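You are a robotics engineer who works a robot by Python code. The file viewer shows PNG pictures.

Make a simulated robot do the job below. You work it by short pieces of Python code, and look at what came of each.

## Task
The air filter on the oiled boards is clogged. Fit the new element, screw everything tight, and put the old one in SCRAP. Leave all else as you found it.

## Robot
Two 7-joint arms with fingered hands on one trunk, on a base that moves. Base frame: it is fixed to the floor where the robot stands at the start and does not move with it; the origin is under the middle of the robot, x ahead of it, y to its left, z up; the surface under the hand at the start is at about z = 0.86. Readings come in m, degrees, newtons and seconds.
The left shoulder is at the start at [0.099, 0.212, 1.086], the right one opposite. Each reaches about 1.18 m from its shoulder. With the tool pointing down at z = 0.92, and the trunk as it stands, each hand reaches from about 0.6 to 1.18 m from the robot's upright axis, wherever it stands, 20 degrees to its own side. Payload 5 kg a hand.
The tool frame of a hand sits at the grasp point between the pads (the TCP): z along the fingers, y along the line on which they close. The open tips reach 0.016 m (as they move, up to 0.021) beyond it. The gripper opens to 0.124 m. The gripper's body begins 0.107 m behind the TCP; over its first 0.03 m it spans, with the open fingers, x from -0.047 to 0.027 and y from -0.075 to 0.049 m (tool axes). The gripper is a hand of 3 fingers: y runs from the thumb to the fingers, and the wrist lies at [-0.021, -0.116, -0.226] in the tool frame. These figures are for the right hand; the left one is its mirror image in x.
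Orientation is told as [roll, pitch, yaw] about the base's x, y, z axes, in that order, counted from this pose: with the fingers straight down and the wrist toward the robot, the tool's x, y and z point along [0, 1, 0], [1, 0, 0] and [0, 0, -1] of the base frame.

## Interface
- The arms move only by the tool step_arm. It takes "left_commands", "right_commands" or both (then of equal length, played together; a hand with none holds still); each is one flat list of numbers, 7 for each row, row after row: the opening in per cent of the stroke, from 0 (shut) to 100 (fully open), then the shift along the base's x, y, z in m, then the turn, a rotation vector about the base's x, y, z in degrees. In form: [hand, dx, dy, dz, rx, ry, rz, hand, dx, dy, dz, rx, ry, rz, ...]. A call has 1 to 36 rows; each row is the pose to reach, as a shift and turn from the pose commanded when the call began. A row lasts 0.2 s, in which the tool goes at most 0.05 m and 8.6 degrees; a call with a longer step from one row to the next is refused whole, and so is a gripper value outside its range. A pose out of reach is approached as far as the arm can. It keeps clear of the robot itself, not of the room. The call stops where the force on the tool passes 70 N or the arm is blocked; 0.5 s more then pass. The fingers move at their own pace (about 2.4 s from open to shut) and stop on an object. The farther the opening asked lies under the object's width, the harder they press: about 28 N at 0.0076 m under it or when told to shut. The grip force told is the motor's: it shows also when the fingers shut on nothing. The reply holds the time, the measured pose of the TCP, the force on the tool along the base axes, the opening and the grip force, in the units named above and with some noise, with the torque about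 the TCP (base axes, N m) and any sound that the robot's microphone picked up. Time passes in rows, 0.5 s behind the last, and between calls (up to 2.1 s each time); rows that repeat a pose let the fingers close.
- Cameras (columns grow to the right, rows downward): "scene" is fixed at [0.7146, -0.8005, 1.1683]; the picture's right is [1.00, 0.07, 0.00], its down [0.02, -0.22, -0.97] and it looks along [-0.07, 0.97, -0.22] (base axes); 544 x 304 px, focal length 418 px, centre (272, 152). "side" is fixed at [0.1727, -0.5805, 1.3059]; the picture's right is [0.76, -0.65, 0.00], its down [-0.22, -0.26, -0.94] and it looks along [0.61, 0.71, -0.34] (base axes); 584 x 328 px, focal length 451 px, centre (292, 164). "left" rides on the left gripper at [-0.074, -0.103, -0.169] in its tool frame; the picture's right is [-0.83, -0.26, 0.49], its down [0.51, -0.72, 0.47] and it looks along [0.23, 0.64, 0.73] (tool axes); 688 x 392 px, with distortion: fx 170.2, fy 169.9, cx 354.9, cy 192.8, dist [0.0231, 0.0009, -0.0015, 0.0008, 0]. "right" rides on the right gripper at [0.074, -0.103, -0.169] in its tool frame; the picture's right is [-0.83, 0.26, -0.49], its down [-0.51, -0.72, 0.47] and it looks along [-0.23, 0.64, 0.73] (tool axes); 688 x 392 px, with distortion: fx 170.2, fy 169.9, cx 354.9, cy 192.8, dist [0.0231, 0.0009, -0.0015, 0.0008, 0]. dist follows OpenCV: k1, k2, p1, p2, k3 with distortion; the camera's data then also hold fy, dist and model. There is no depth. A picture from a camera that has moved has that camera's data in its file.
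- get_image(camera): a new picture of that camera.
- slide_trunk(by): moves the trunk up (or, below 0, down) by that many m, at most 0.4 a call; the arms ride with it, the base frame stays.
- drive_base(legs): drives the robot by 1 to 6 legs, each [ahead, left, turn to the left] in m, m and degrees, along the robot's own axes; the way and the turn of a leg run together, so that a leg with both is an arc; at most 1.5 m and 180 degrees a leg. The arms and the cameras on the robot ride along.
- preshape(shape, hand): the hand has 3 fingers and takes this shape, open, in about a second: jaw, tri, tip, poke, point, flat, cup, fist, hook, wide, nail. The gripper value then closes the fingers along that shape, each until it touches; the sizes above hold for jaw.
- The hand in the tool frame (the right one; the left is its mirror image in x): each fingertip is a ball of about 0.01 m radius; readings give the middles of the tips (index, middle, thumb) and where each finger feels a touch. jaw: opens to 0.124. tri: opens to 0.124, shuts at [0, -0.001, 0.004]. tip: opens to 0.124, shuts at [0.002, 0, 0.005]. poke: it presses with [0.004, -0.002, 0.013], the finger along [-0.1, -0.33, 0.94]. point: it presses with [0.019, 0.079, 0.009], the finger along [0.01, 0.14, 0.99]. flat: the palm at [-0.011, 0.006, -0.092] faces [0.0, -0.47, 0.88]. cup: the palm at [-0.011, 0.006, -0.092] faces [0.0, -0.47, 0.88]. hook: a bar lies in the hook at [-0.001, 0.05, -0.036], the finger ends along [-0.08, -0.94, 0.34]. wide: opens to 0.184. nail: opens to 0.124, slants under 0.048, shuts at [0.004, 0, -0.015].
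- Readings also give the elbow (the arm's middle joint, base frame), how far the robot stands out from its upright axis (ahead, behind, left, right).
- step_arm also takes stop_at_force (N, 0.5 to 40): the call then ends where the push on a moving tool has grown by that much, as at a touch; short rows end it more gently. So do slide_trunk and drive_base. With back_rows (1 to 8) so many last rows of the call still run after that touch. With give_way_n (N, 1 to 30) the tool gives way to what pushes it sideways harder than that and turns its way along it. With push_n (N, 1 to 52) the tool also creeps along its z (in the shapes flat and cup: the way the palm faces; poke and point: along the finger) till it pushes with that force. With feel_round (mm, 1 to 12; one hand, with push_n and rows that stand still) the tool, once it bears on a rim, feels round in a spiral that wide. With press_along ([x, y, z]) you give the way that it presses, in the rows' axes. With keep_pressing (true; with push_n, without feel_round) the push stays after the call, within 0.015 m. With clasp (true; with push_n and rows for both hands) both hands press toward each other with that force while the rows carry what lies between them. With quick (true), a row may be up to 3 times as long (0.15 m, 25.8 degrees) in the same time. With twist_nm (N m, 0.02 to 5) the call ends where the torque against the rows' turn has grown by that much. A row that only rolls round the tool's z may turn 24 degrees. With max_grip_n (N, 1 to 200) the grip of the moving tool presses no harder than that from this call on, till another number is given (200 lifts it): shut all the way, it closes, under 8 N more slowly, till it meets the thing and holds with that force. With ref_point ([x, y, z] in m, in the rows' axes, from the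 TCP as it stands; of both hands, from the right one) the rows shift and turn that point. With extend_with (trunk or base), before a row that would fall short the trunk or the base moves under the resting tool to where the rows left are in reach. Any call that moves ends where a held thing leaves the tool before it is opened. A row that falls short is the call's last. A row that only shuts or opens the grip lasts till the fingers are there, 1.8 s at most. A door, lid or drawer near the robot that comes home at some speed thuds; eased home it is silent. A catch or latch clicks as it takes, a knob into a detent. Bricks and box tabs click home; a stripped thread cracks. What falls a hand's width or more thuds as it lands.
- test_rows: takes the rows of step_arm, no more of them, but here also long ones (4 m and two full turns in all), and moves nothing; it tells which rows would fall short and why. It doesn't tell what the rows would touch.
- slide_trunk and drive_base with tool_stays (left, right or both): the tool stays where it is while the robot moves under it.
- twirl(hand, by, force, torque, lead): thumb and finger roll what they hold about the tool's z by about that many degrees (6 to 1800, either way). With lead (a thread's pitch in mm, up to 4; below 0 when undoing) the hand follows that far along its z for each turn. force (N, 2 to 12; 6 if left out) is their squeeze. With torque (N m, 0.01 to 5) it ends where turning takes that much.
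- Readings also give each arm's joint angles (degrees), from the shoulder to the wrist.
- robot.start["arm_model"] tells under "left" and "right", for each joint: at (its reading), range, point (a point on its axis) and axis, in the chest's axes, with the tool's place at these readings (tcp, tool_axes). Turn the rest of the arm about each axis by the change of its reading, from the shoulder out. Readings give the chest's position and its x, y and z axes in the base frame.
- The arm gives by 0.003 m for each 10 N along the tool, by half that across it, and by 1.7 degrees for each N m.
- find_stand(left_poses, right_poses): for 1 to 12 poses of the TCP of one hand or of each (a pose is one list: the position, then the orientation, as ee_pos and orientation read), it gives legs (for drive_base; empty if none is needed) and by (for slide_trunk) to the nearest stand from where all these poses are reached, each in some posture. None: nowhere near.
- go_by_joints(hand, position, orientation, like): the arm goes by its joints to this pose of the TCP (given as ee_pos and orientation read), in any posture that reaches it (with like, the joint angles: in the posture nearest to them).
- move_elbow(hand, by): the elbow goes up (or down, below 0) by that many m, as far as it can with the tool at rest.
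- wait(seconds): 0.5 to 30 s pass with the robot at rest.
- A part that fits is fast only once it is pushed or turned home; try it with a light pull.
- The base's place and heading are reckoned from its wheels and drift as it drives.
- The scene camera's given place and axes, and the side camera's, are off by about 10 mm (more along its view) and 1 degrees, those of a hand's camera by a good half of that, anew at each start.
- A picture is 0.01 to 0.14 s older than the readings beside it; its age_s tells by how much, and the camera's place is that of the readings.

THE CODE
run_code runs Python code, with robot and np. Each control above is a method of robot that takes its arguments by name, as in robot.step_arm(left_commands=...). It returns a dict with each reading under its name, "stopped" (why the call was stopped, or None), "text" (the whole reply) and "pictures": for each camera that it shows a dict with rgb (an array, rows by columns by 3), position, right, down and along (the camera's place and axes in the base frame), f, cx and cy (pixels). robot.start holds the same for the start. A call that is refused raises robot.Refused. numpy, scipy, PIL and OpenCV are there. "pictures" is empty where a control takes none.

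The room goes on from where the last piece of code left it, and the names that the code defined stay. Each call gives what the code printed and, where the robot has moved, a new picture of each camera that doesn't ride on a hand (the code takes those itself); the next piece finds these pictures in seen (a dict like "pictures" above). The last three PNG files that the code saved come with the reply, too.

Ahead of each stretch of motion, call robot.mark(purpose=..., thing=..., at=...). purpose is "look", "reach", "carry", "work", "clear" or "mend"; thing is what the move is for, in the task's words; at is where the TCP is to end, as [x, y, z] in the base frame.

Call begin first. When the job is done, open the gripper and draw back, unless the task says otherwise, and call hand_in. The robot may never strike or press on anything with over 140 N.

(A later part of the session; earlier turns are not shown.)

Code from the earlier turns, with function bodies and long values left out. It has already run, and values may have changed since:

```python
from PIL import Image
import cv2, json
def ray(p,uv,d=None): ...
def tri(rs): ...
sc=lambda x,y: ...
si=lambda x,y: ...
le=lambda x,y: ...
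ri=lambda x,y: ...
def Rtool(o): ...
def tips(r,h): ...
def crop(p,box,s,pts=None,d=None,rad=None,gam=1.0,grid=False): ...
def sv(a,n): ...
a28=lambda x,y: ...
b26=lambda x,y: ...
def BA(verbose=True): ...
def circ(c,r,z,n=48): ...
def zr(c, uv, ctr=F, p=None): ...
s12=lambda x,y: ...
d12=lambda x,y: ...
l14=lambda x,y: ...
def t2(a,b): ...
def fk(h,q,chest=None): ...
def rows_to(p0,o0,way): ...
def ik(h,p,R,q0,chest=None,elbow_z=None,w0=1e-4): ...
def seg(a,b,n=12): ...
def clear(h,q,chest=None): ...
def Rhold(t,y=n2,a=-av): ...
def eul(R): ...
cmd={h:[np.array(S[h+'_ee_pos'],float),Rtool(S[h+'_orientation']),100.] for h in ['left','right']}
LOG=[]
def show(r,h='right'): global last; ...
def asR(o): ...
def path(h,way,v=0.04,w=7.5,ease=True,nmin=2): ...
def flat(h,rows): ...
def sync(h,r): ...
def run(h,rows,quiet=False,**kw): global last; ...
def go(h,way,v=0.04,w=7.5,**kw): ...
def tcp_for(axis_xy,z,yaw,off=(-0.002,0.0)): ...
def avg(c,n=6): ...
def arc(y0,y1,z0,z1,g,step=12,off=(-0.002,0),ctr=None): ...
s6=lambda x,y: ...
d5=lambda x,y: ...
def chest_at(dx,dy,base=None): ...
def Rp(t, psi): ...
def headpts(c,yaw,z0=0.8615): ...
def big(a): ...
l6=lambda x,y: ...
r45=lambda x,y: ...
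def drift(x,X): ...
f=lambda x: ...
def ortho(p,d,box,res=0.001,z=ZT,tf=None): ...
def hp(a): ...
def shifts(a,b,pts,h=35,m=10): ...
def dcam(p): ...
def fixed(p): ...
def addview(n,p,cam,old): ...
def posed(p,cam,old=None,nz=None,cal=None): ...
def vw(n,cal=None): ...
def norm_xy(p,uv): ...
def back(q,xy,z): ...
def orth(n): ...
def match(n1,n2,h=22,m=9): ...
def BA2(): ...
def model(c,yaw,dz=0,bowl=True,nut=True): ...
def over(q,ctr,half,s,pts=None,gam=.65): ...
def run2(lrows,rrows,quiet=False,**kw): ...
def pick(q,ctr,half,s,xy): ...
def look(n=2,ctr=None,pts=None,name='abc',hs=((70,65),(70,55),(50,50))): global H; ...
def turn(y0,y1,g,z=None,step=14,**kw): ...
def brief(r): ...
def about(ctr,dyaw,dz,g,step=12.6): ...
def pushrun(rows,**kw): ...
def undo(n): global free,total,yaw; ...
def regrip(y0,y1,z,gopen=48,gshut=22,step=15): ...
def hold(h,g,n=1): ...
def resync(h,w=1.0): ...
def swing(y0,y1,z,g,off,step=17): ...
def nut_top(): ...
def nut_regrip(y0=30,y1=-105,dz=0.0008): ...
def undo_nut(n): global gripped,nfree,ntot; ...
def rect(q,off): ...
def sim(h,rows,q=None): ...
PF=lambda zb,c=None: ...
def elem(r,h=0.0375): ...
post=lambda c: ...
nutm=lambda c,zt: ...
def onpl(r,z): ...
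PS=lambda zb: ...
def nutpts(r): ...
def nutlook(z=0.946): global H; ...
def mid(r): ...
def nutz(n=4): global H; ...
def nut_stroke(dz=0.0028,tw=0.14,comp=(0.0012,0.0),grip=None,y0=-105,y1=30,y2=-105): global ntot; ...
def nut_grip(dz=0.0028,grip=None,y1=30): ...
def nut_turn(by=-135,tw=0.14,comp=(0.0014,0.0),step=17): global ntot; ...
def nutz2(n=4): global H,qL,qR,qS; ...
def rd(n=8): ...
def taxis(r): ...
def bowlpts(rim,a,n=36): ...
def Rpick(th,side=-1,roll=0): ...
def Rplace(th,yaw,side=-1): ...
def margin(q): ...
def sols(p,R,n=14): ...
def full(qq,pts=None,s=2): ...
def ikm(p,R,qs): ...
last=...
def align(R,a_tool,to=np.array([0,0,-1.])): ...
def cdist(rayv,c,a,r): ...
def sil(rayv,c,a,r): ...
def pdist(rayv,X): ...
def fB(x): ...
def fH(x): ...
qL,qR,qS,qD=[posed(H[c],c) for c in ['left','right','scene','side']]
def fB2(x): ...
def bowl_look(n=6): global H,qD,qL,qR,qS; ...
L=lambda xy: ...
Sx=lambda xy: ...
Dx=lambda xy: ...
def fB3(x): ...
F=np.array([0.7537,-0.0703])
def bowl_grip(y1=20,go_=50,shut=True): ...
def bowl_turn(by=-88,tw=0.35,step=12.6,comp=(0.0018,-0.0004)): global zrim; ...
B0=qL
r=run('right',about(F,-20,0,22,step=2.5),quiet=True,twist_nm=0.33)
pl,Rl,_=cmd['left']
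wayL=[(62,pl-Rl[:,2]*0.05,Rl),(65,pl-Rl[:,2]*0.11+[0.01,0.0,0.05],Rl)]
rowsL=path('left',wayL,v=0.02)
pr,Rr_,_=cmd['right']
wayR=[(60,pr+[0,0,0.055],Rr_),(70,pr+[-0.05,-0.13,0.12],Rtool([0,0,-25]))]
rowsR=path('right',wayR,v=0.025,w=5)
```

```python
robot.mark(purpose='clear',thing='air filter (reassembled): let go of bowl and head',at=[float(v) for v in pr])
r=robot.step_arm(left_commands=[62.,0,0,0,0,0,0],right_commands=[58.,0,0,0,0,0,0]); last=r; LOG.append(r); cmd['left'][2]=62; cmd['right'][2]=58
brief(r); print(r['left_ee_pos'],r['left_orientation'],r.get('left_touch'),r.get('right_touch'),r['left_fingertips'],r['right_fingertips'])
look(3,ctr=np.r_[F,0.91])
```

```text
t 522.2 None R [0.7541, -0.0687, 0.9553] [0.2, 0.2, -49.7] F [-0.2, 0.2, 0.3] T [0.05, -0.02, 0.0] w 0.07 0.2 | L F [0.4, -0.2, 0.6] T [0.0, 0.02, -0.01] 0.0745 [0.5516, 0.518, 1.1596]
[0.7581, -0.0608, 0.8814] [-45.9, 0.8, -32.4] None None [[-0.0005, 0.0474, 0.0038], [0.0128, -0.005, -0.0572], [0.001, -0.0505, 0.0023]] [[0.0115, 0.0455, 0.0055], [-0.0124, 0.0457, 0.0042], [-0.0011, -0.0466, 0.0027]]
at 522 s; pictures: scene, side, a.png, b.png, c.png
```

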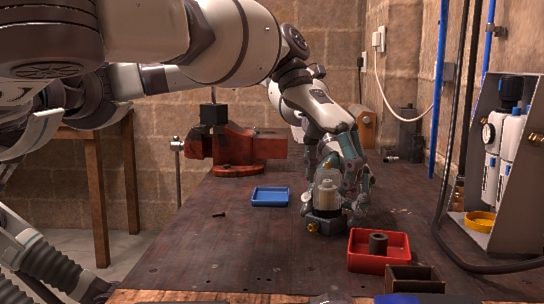

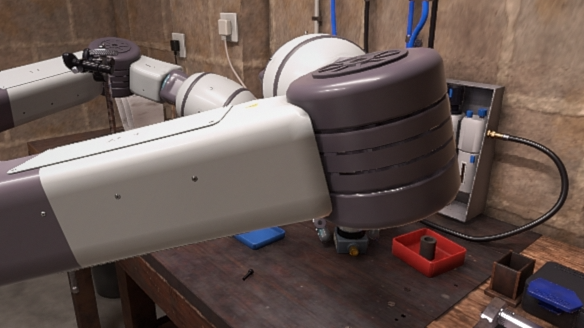

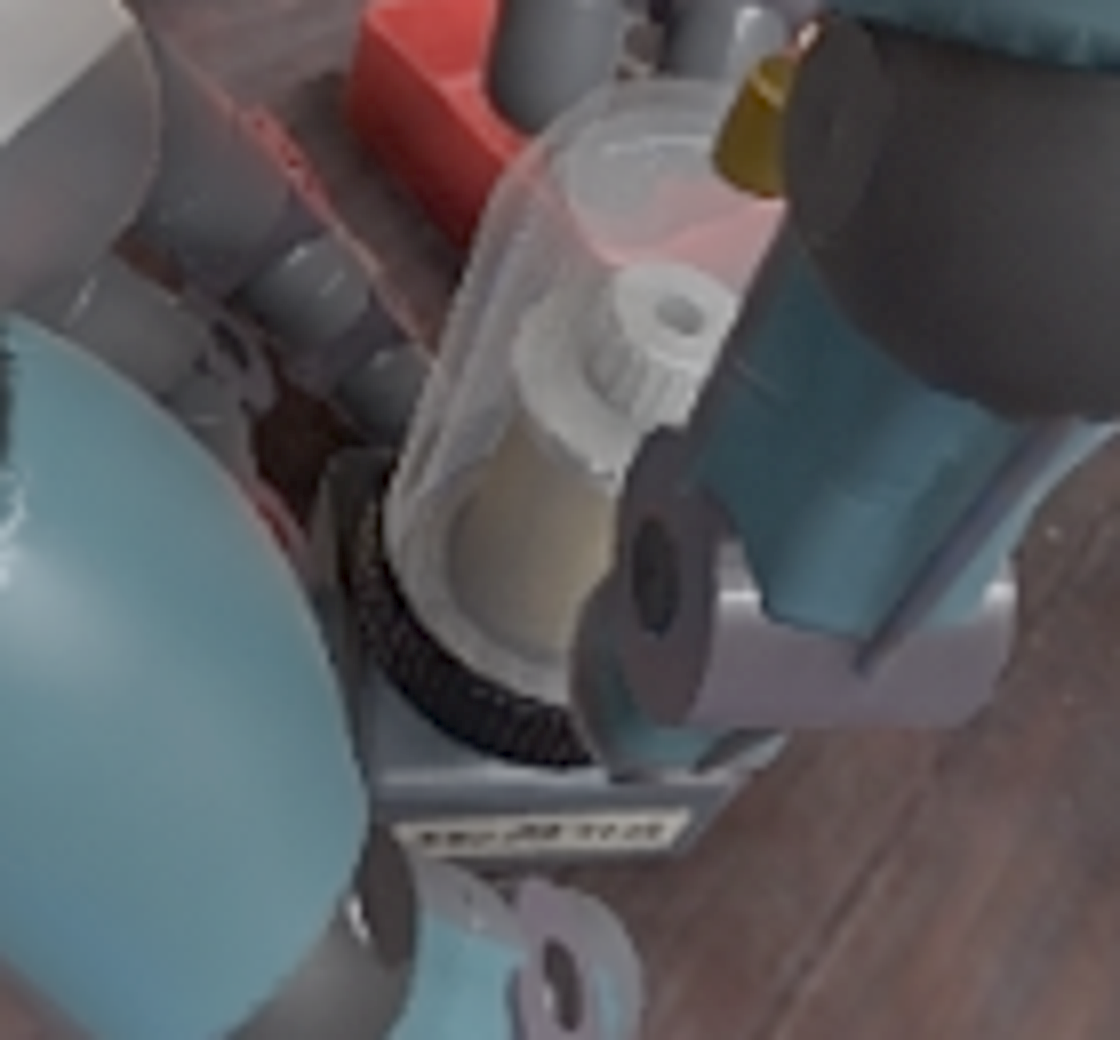

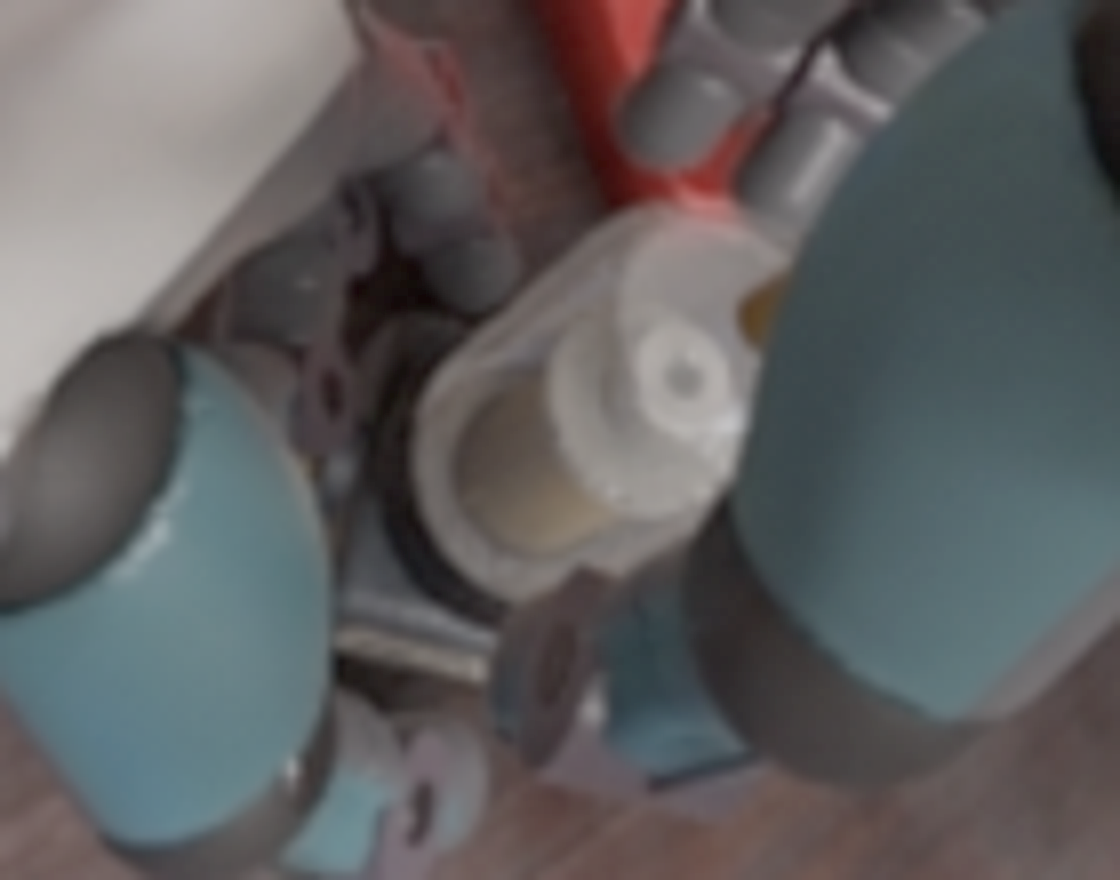

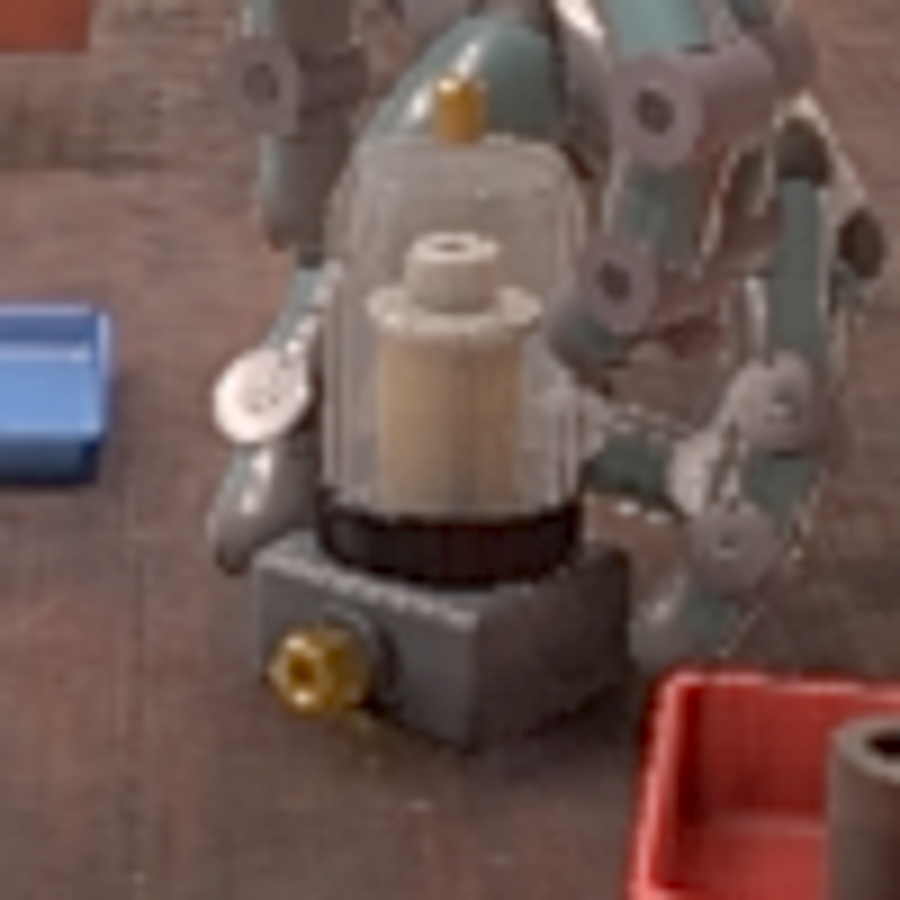

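```python
sync('left',last); sync('right',last)
pl,Rl,_=cmd['left']; pr,Rr_,_=cmd['right']
rowsL=path('left',[(62,pl-Rl[:,2]*0.05,Rl),(75,pl-Rl[:,2]*0.11+[0.012,0.01,0.055],Rl)],v=0.02,nmin=12)
rowsR=path('right',[(60,pr+[0,0,0.06],Rr_),(85,pr+[-0.05,-0.13,0.12],Rtool([0,0,-30]))],v=0.025,w=5,nmin=12)
camd=[np.linalg.norm(a[1]+a[2]@[-0.074,-0.103,-0.169]-b[1]-b[2]@[0.074,-0.103,-0.169]) for a,b in zip(rowsL,rowsR)]; print(len(rowsL),len(rowsR),np.round(camd,3))
_=sim('left',[rowsL[3],rowsL[7],rowsL[-1]])
t=robot.test_rows(left_commands=flat('left',rowsL),right_commands=flat('right',rowsR)); print(t['text'][:120])
if 'every row' in t['text'] and min(camd)>0.06:
    robot.mark(purpose='clear',thing='air filter (reassembled): draw both hands back',at=[float(v) for v in rowsR[-1][1]])
    r=run2(rowsL,rowsR)
    H={c:avg(c,6) for c in ['scene','right','left','side']}
    qL,qR,qS,qD=[posed(H[c],c) for c in ['left','right','scene','side']]
    s0=posed(robot.start['pictures']['scene'],'scene'); cF=np.r_[F,0.925]
    sv(np.hstack([over(s0,cF,(40,48),9),over(qS,cF,(40,48),9)]),'a.png'); sv(full(qL),'b.png'); sv(full(qR),'c.png')
```

```text
12 12 [0.084 0.091 0.099 0.103 0.106 0.114 0.13  0.153 0.18  0.206 0.23  0.247]
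[ 0.777 -0.032  0.914] [ 137.   24. -109.   89.  131.  -23.   24.] 0.0 [0.55 0.54 1.16] [0.78 0.18 1.06] [0.161, 0.143]
[ 0.8   -0.001  0.97 ] [ 139.   26. -106.   87.  133.  -30.   22.] 0.0 [0.54 0.56 1.18] [0.8  0.21 1.11] [0.177, 0.186]
[0.813 0.015 1.013] [ 140.   27. -104.   84.  135.  -35.   21.] 0.0 [0.53 0.57 1.19] [0.81 0.23 1.16] [0.186, 0.218]
every row is in reach
left fingertips at the last pose, as now bent (base frame): [[0.853, -0.013, 1.011], [0.836, 0.06,
t 525.1 stopped: None
left {'ee_pos': [0.814, 0.015, 1.0143], 'orientation': [-45.9, 0.8, -32.4], 'ft_force': [-0.4, -0.3, -0.3], 'torque': [-0.01, 0.02, -0.01], 'gripper_width': 0.0951, 'grasp_force': 0.1, 'shape': 'tip', 'fingertips': [[0.0002, 0.0555, 0.0034], [0.0128, -0.005, -0.0572], [0.0006, -0.0583, 0.004]], 'joint angles': [140.2, 26.9, -103.2, 83.8, 134.7, -35.3, 21.4], 'elbow': [0.5312, 0.5681, 1.1896]}
right {'ee_pos': [0.7047, -0.1986, 1.0754], 'orientation': [0.2, -0.3, -30.2], 'ft_force': [0.4, -0.2, 0.0], 'torque': [0.04, 0.03, 0.01], 'gripper_width': 0.1045, 'grasp_force': 0.1, 'shape': 'tri', 'fingertips': [[0.0122, 0.0618, 0.0049], [-0.0123, 0.0619, 0.005], [-0.0003, -0.0637, 0.0025]], 'joint angles': [153.9, 66.7, -95.6, 116.0, 72.0, -94.9, 75.2], 'elbow': [0.2984, -0.4691, 1.1887]}
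{"left joints allow a turn about the tool's z of": [110.0, -140.0], "right joints allow a turn about the tool's z of": [70.0, -200.0]}
at 525 s; pictures: scene, side, a.png, b.png, c.png
```

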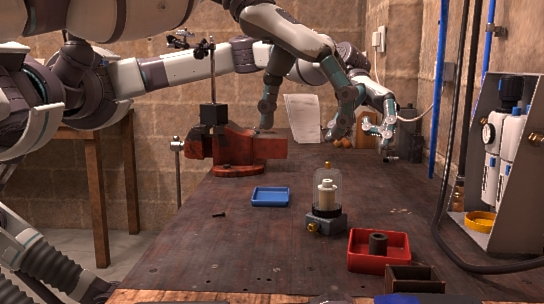

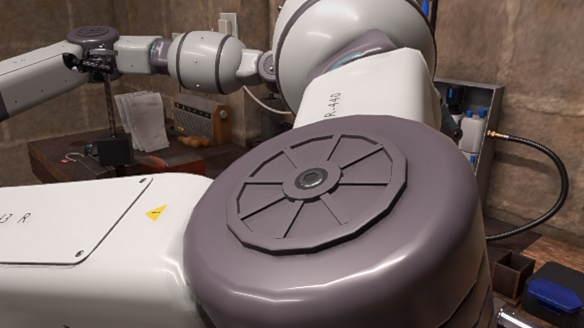

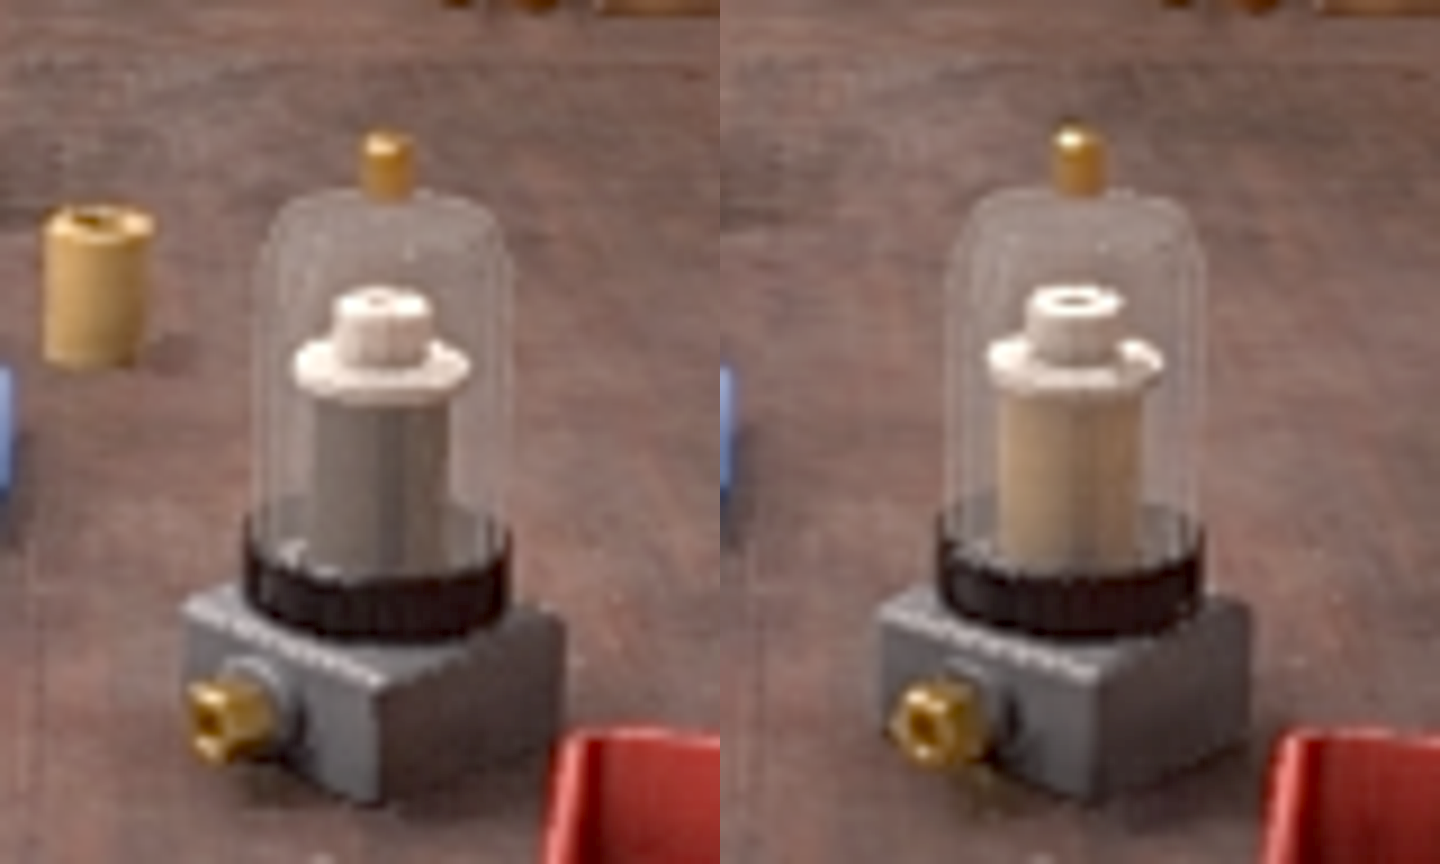

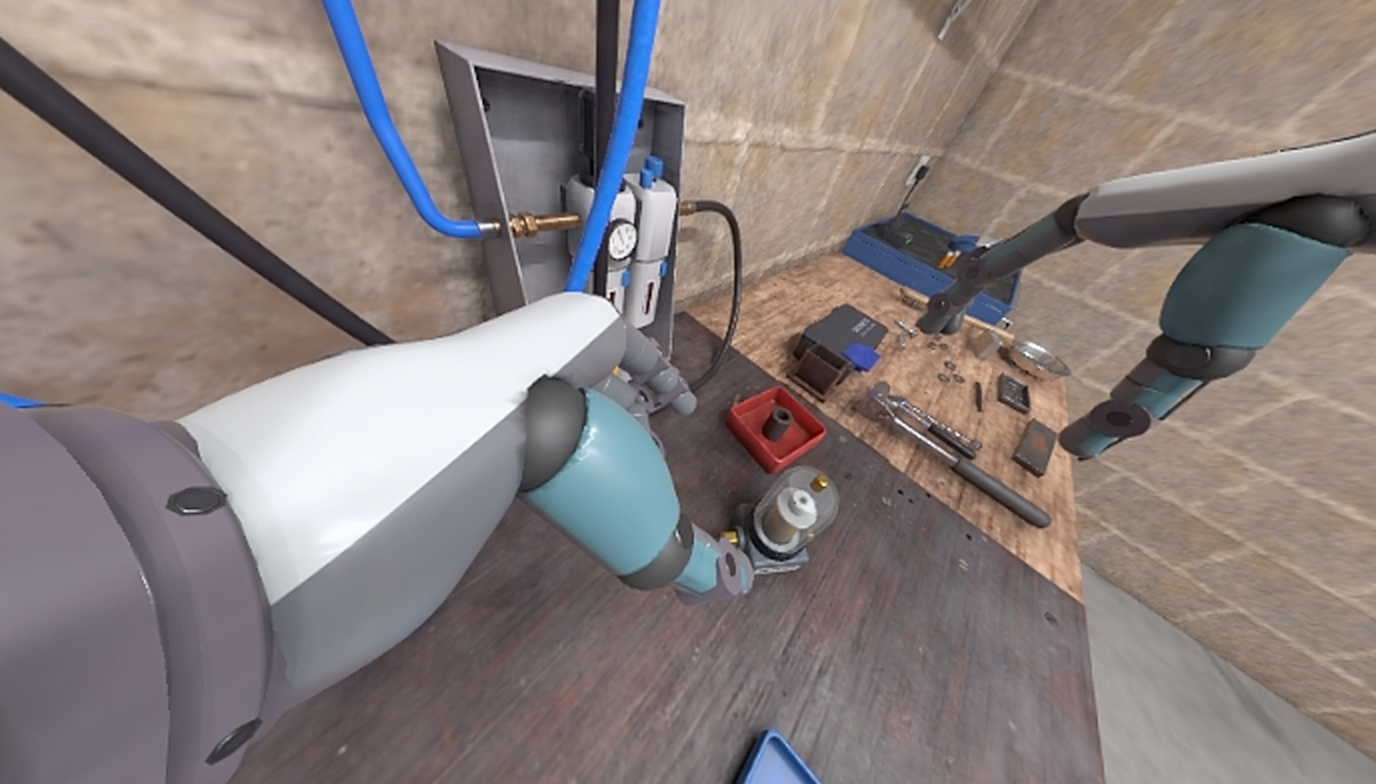

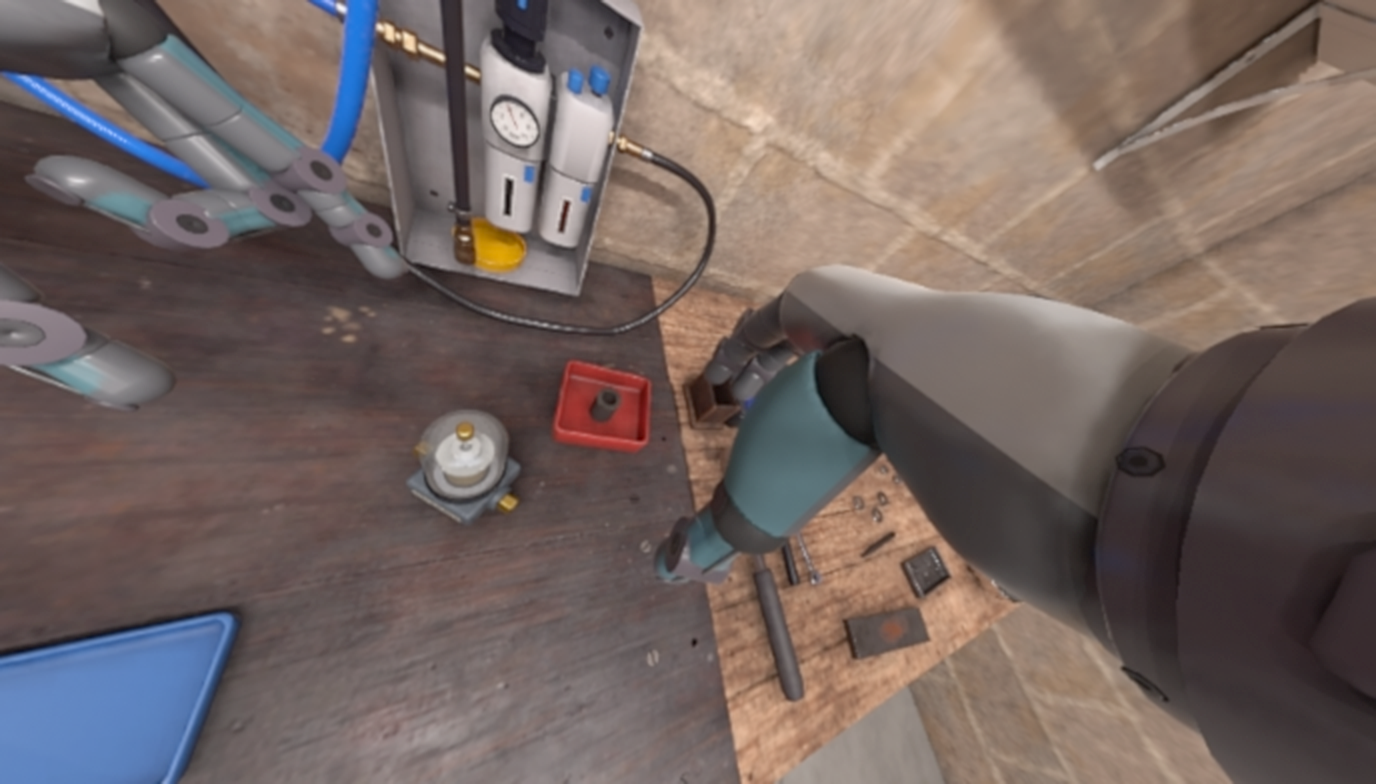

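```python
a0=robot.start['pictures']['scene']['rgb']; a1=H['scene']['rgb']
up=lambda a:np.array(Image.fromarray(a[90:,120:]).resize((424*3,214*3),Image.LANCZOS))
sv(np.vstack([up(a0),up(a1)]),'a.png')
d=np.abs(cv2.GaussianBlur(a0.astype(np.float32),(0,0),1)-cv2.GaussianBlur(a1.astype(np.float32),(0,0),1)).max(2)
sv(up(np.repeat(np.clip(d*4,0,255).astype(np.uint8)[...,None],3,2)),'b.png')
print([ (r_['clock'],k,v) for r_ in LOG for k,v in r_.items() if 'sound' in k or 'heard' in k or 'microphone' in k])
print(max(max(np.linalg.norm(r_['left_ft_force']),np.linalg.norm(r_['right_ft_force'])) for r_ in LOG if 'left_ft_force' in r_))
```

```text
[]
8.734987120768983
at 525 s; pictures: a.png, b.png
```

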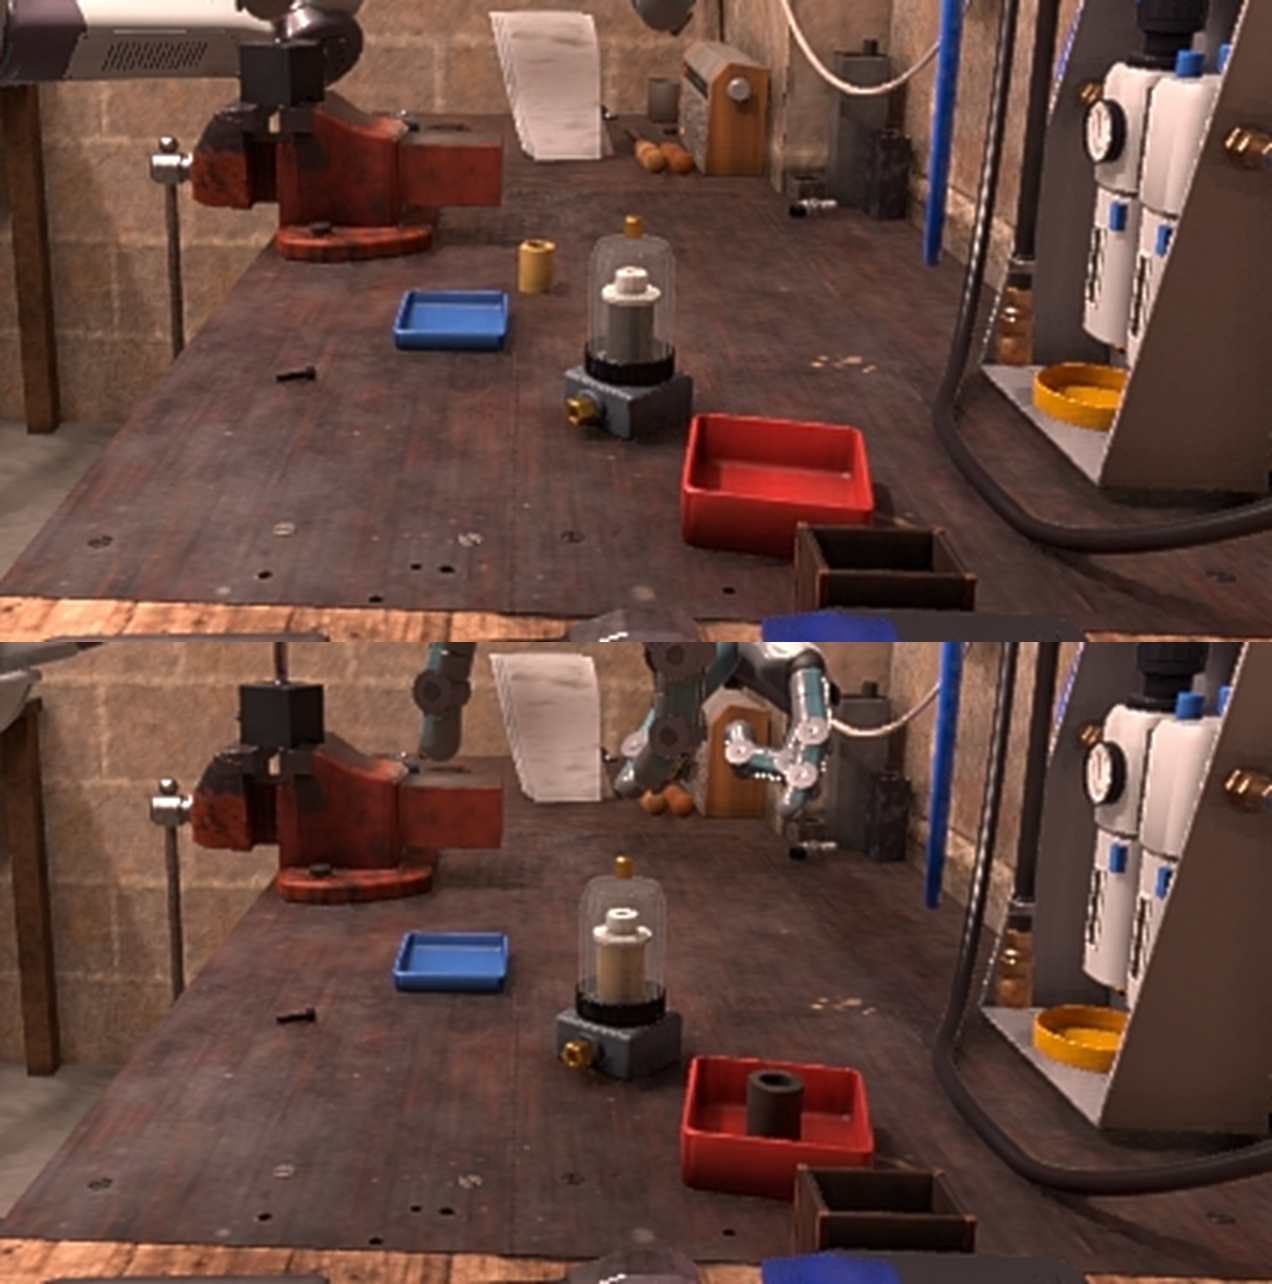

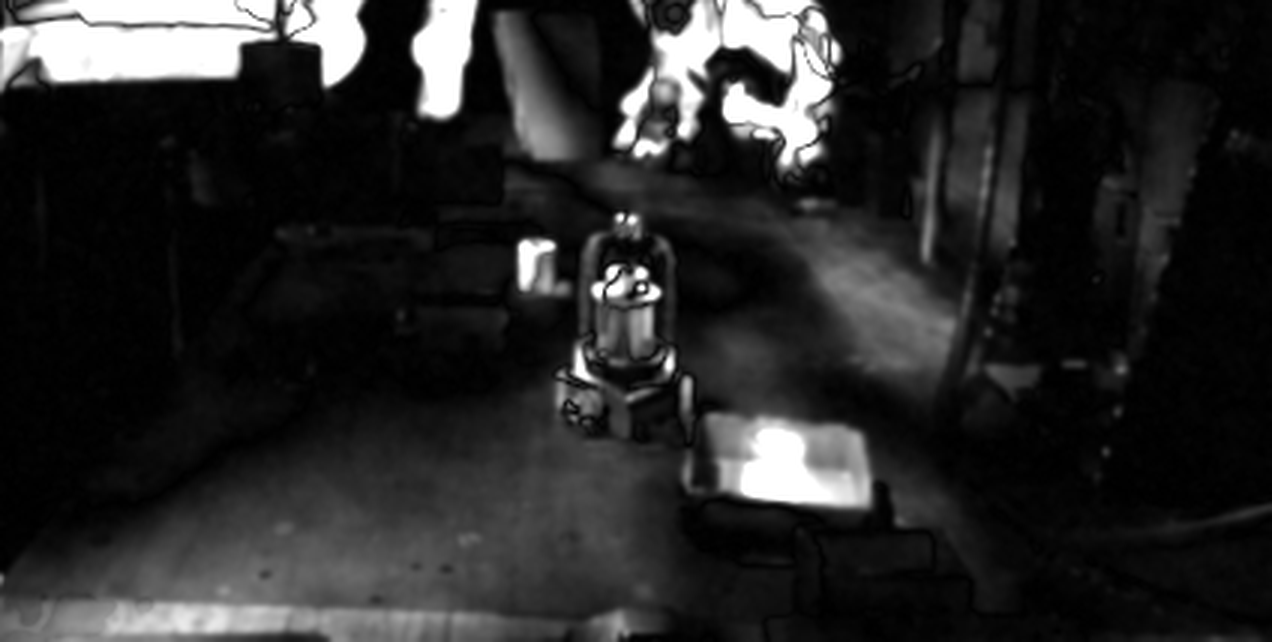

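Request:
hand_in()

```text
Handed in.
```

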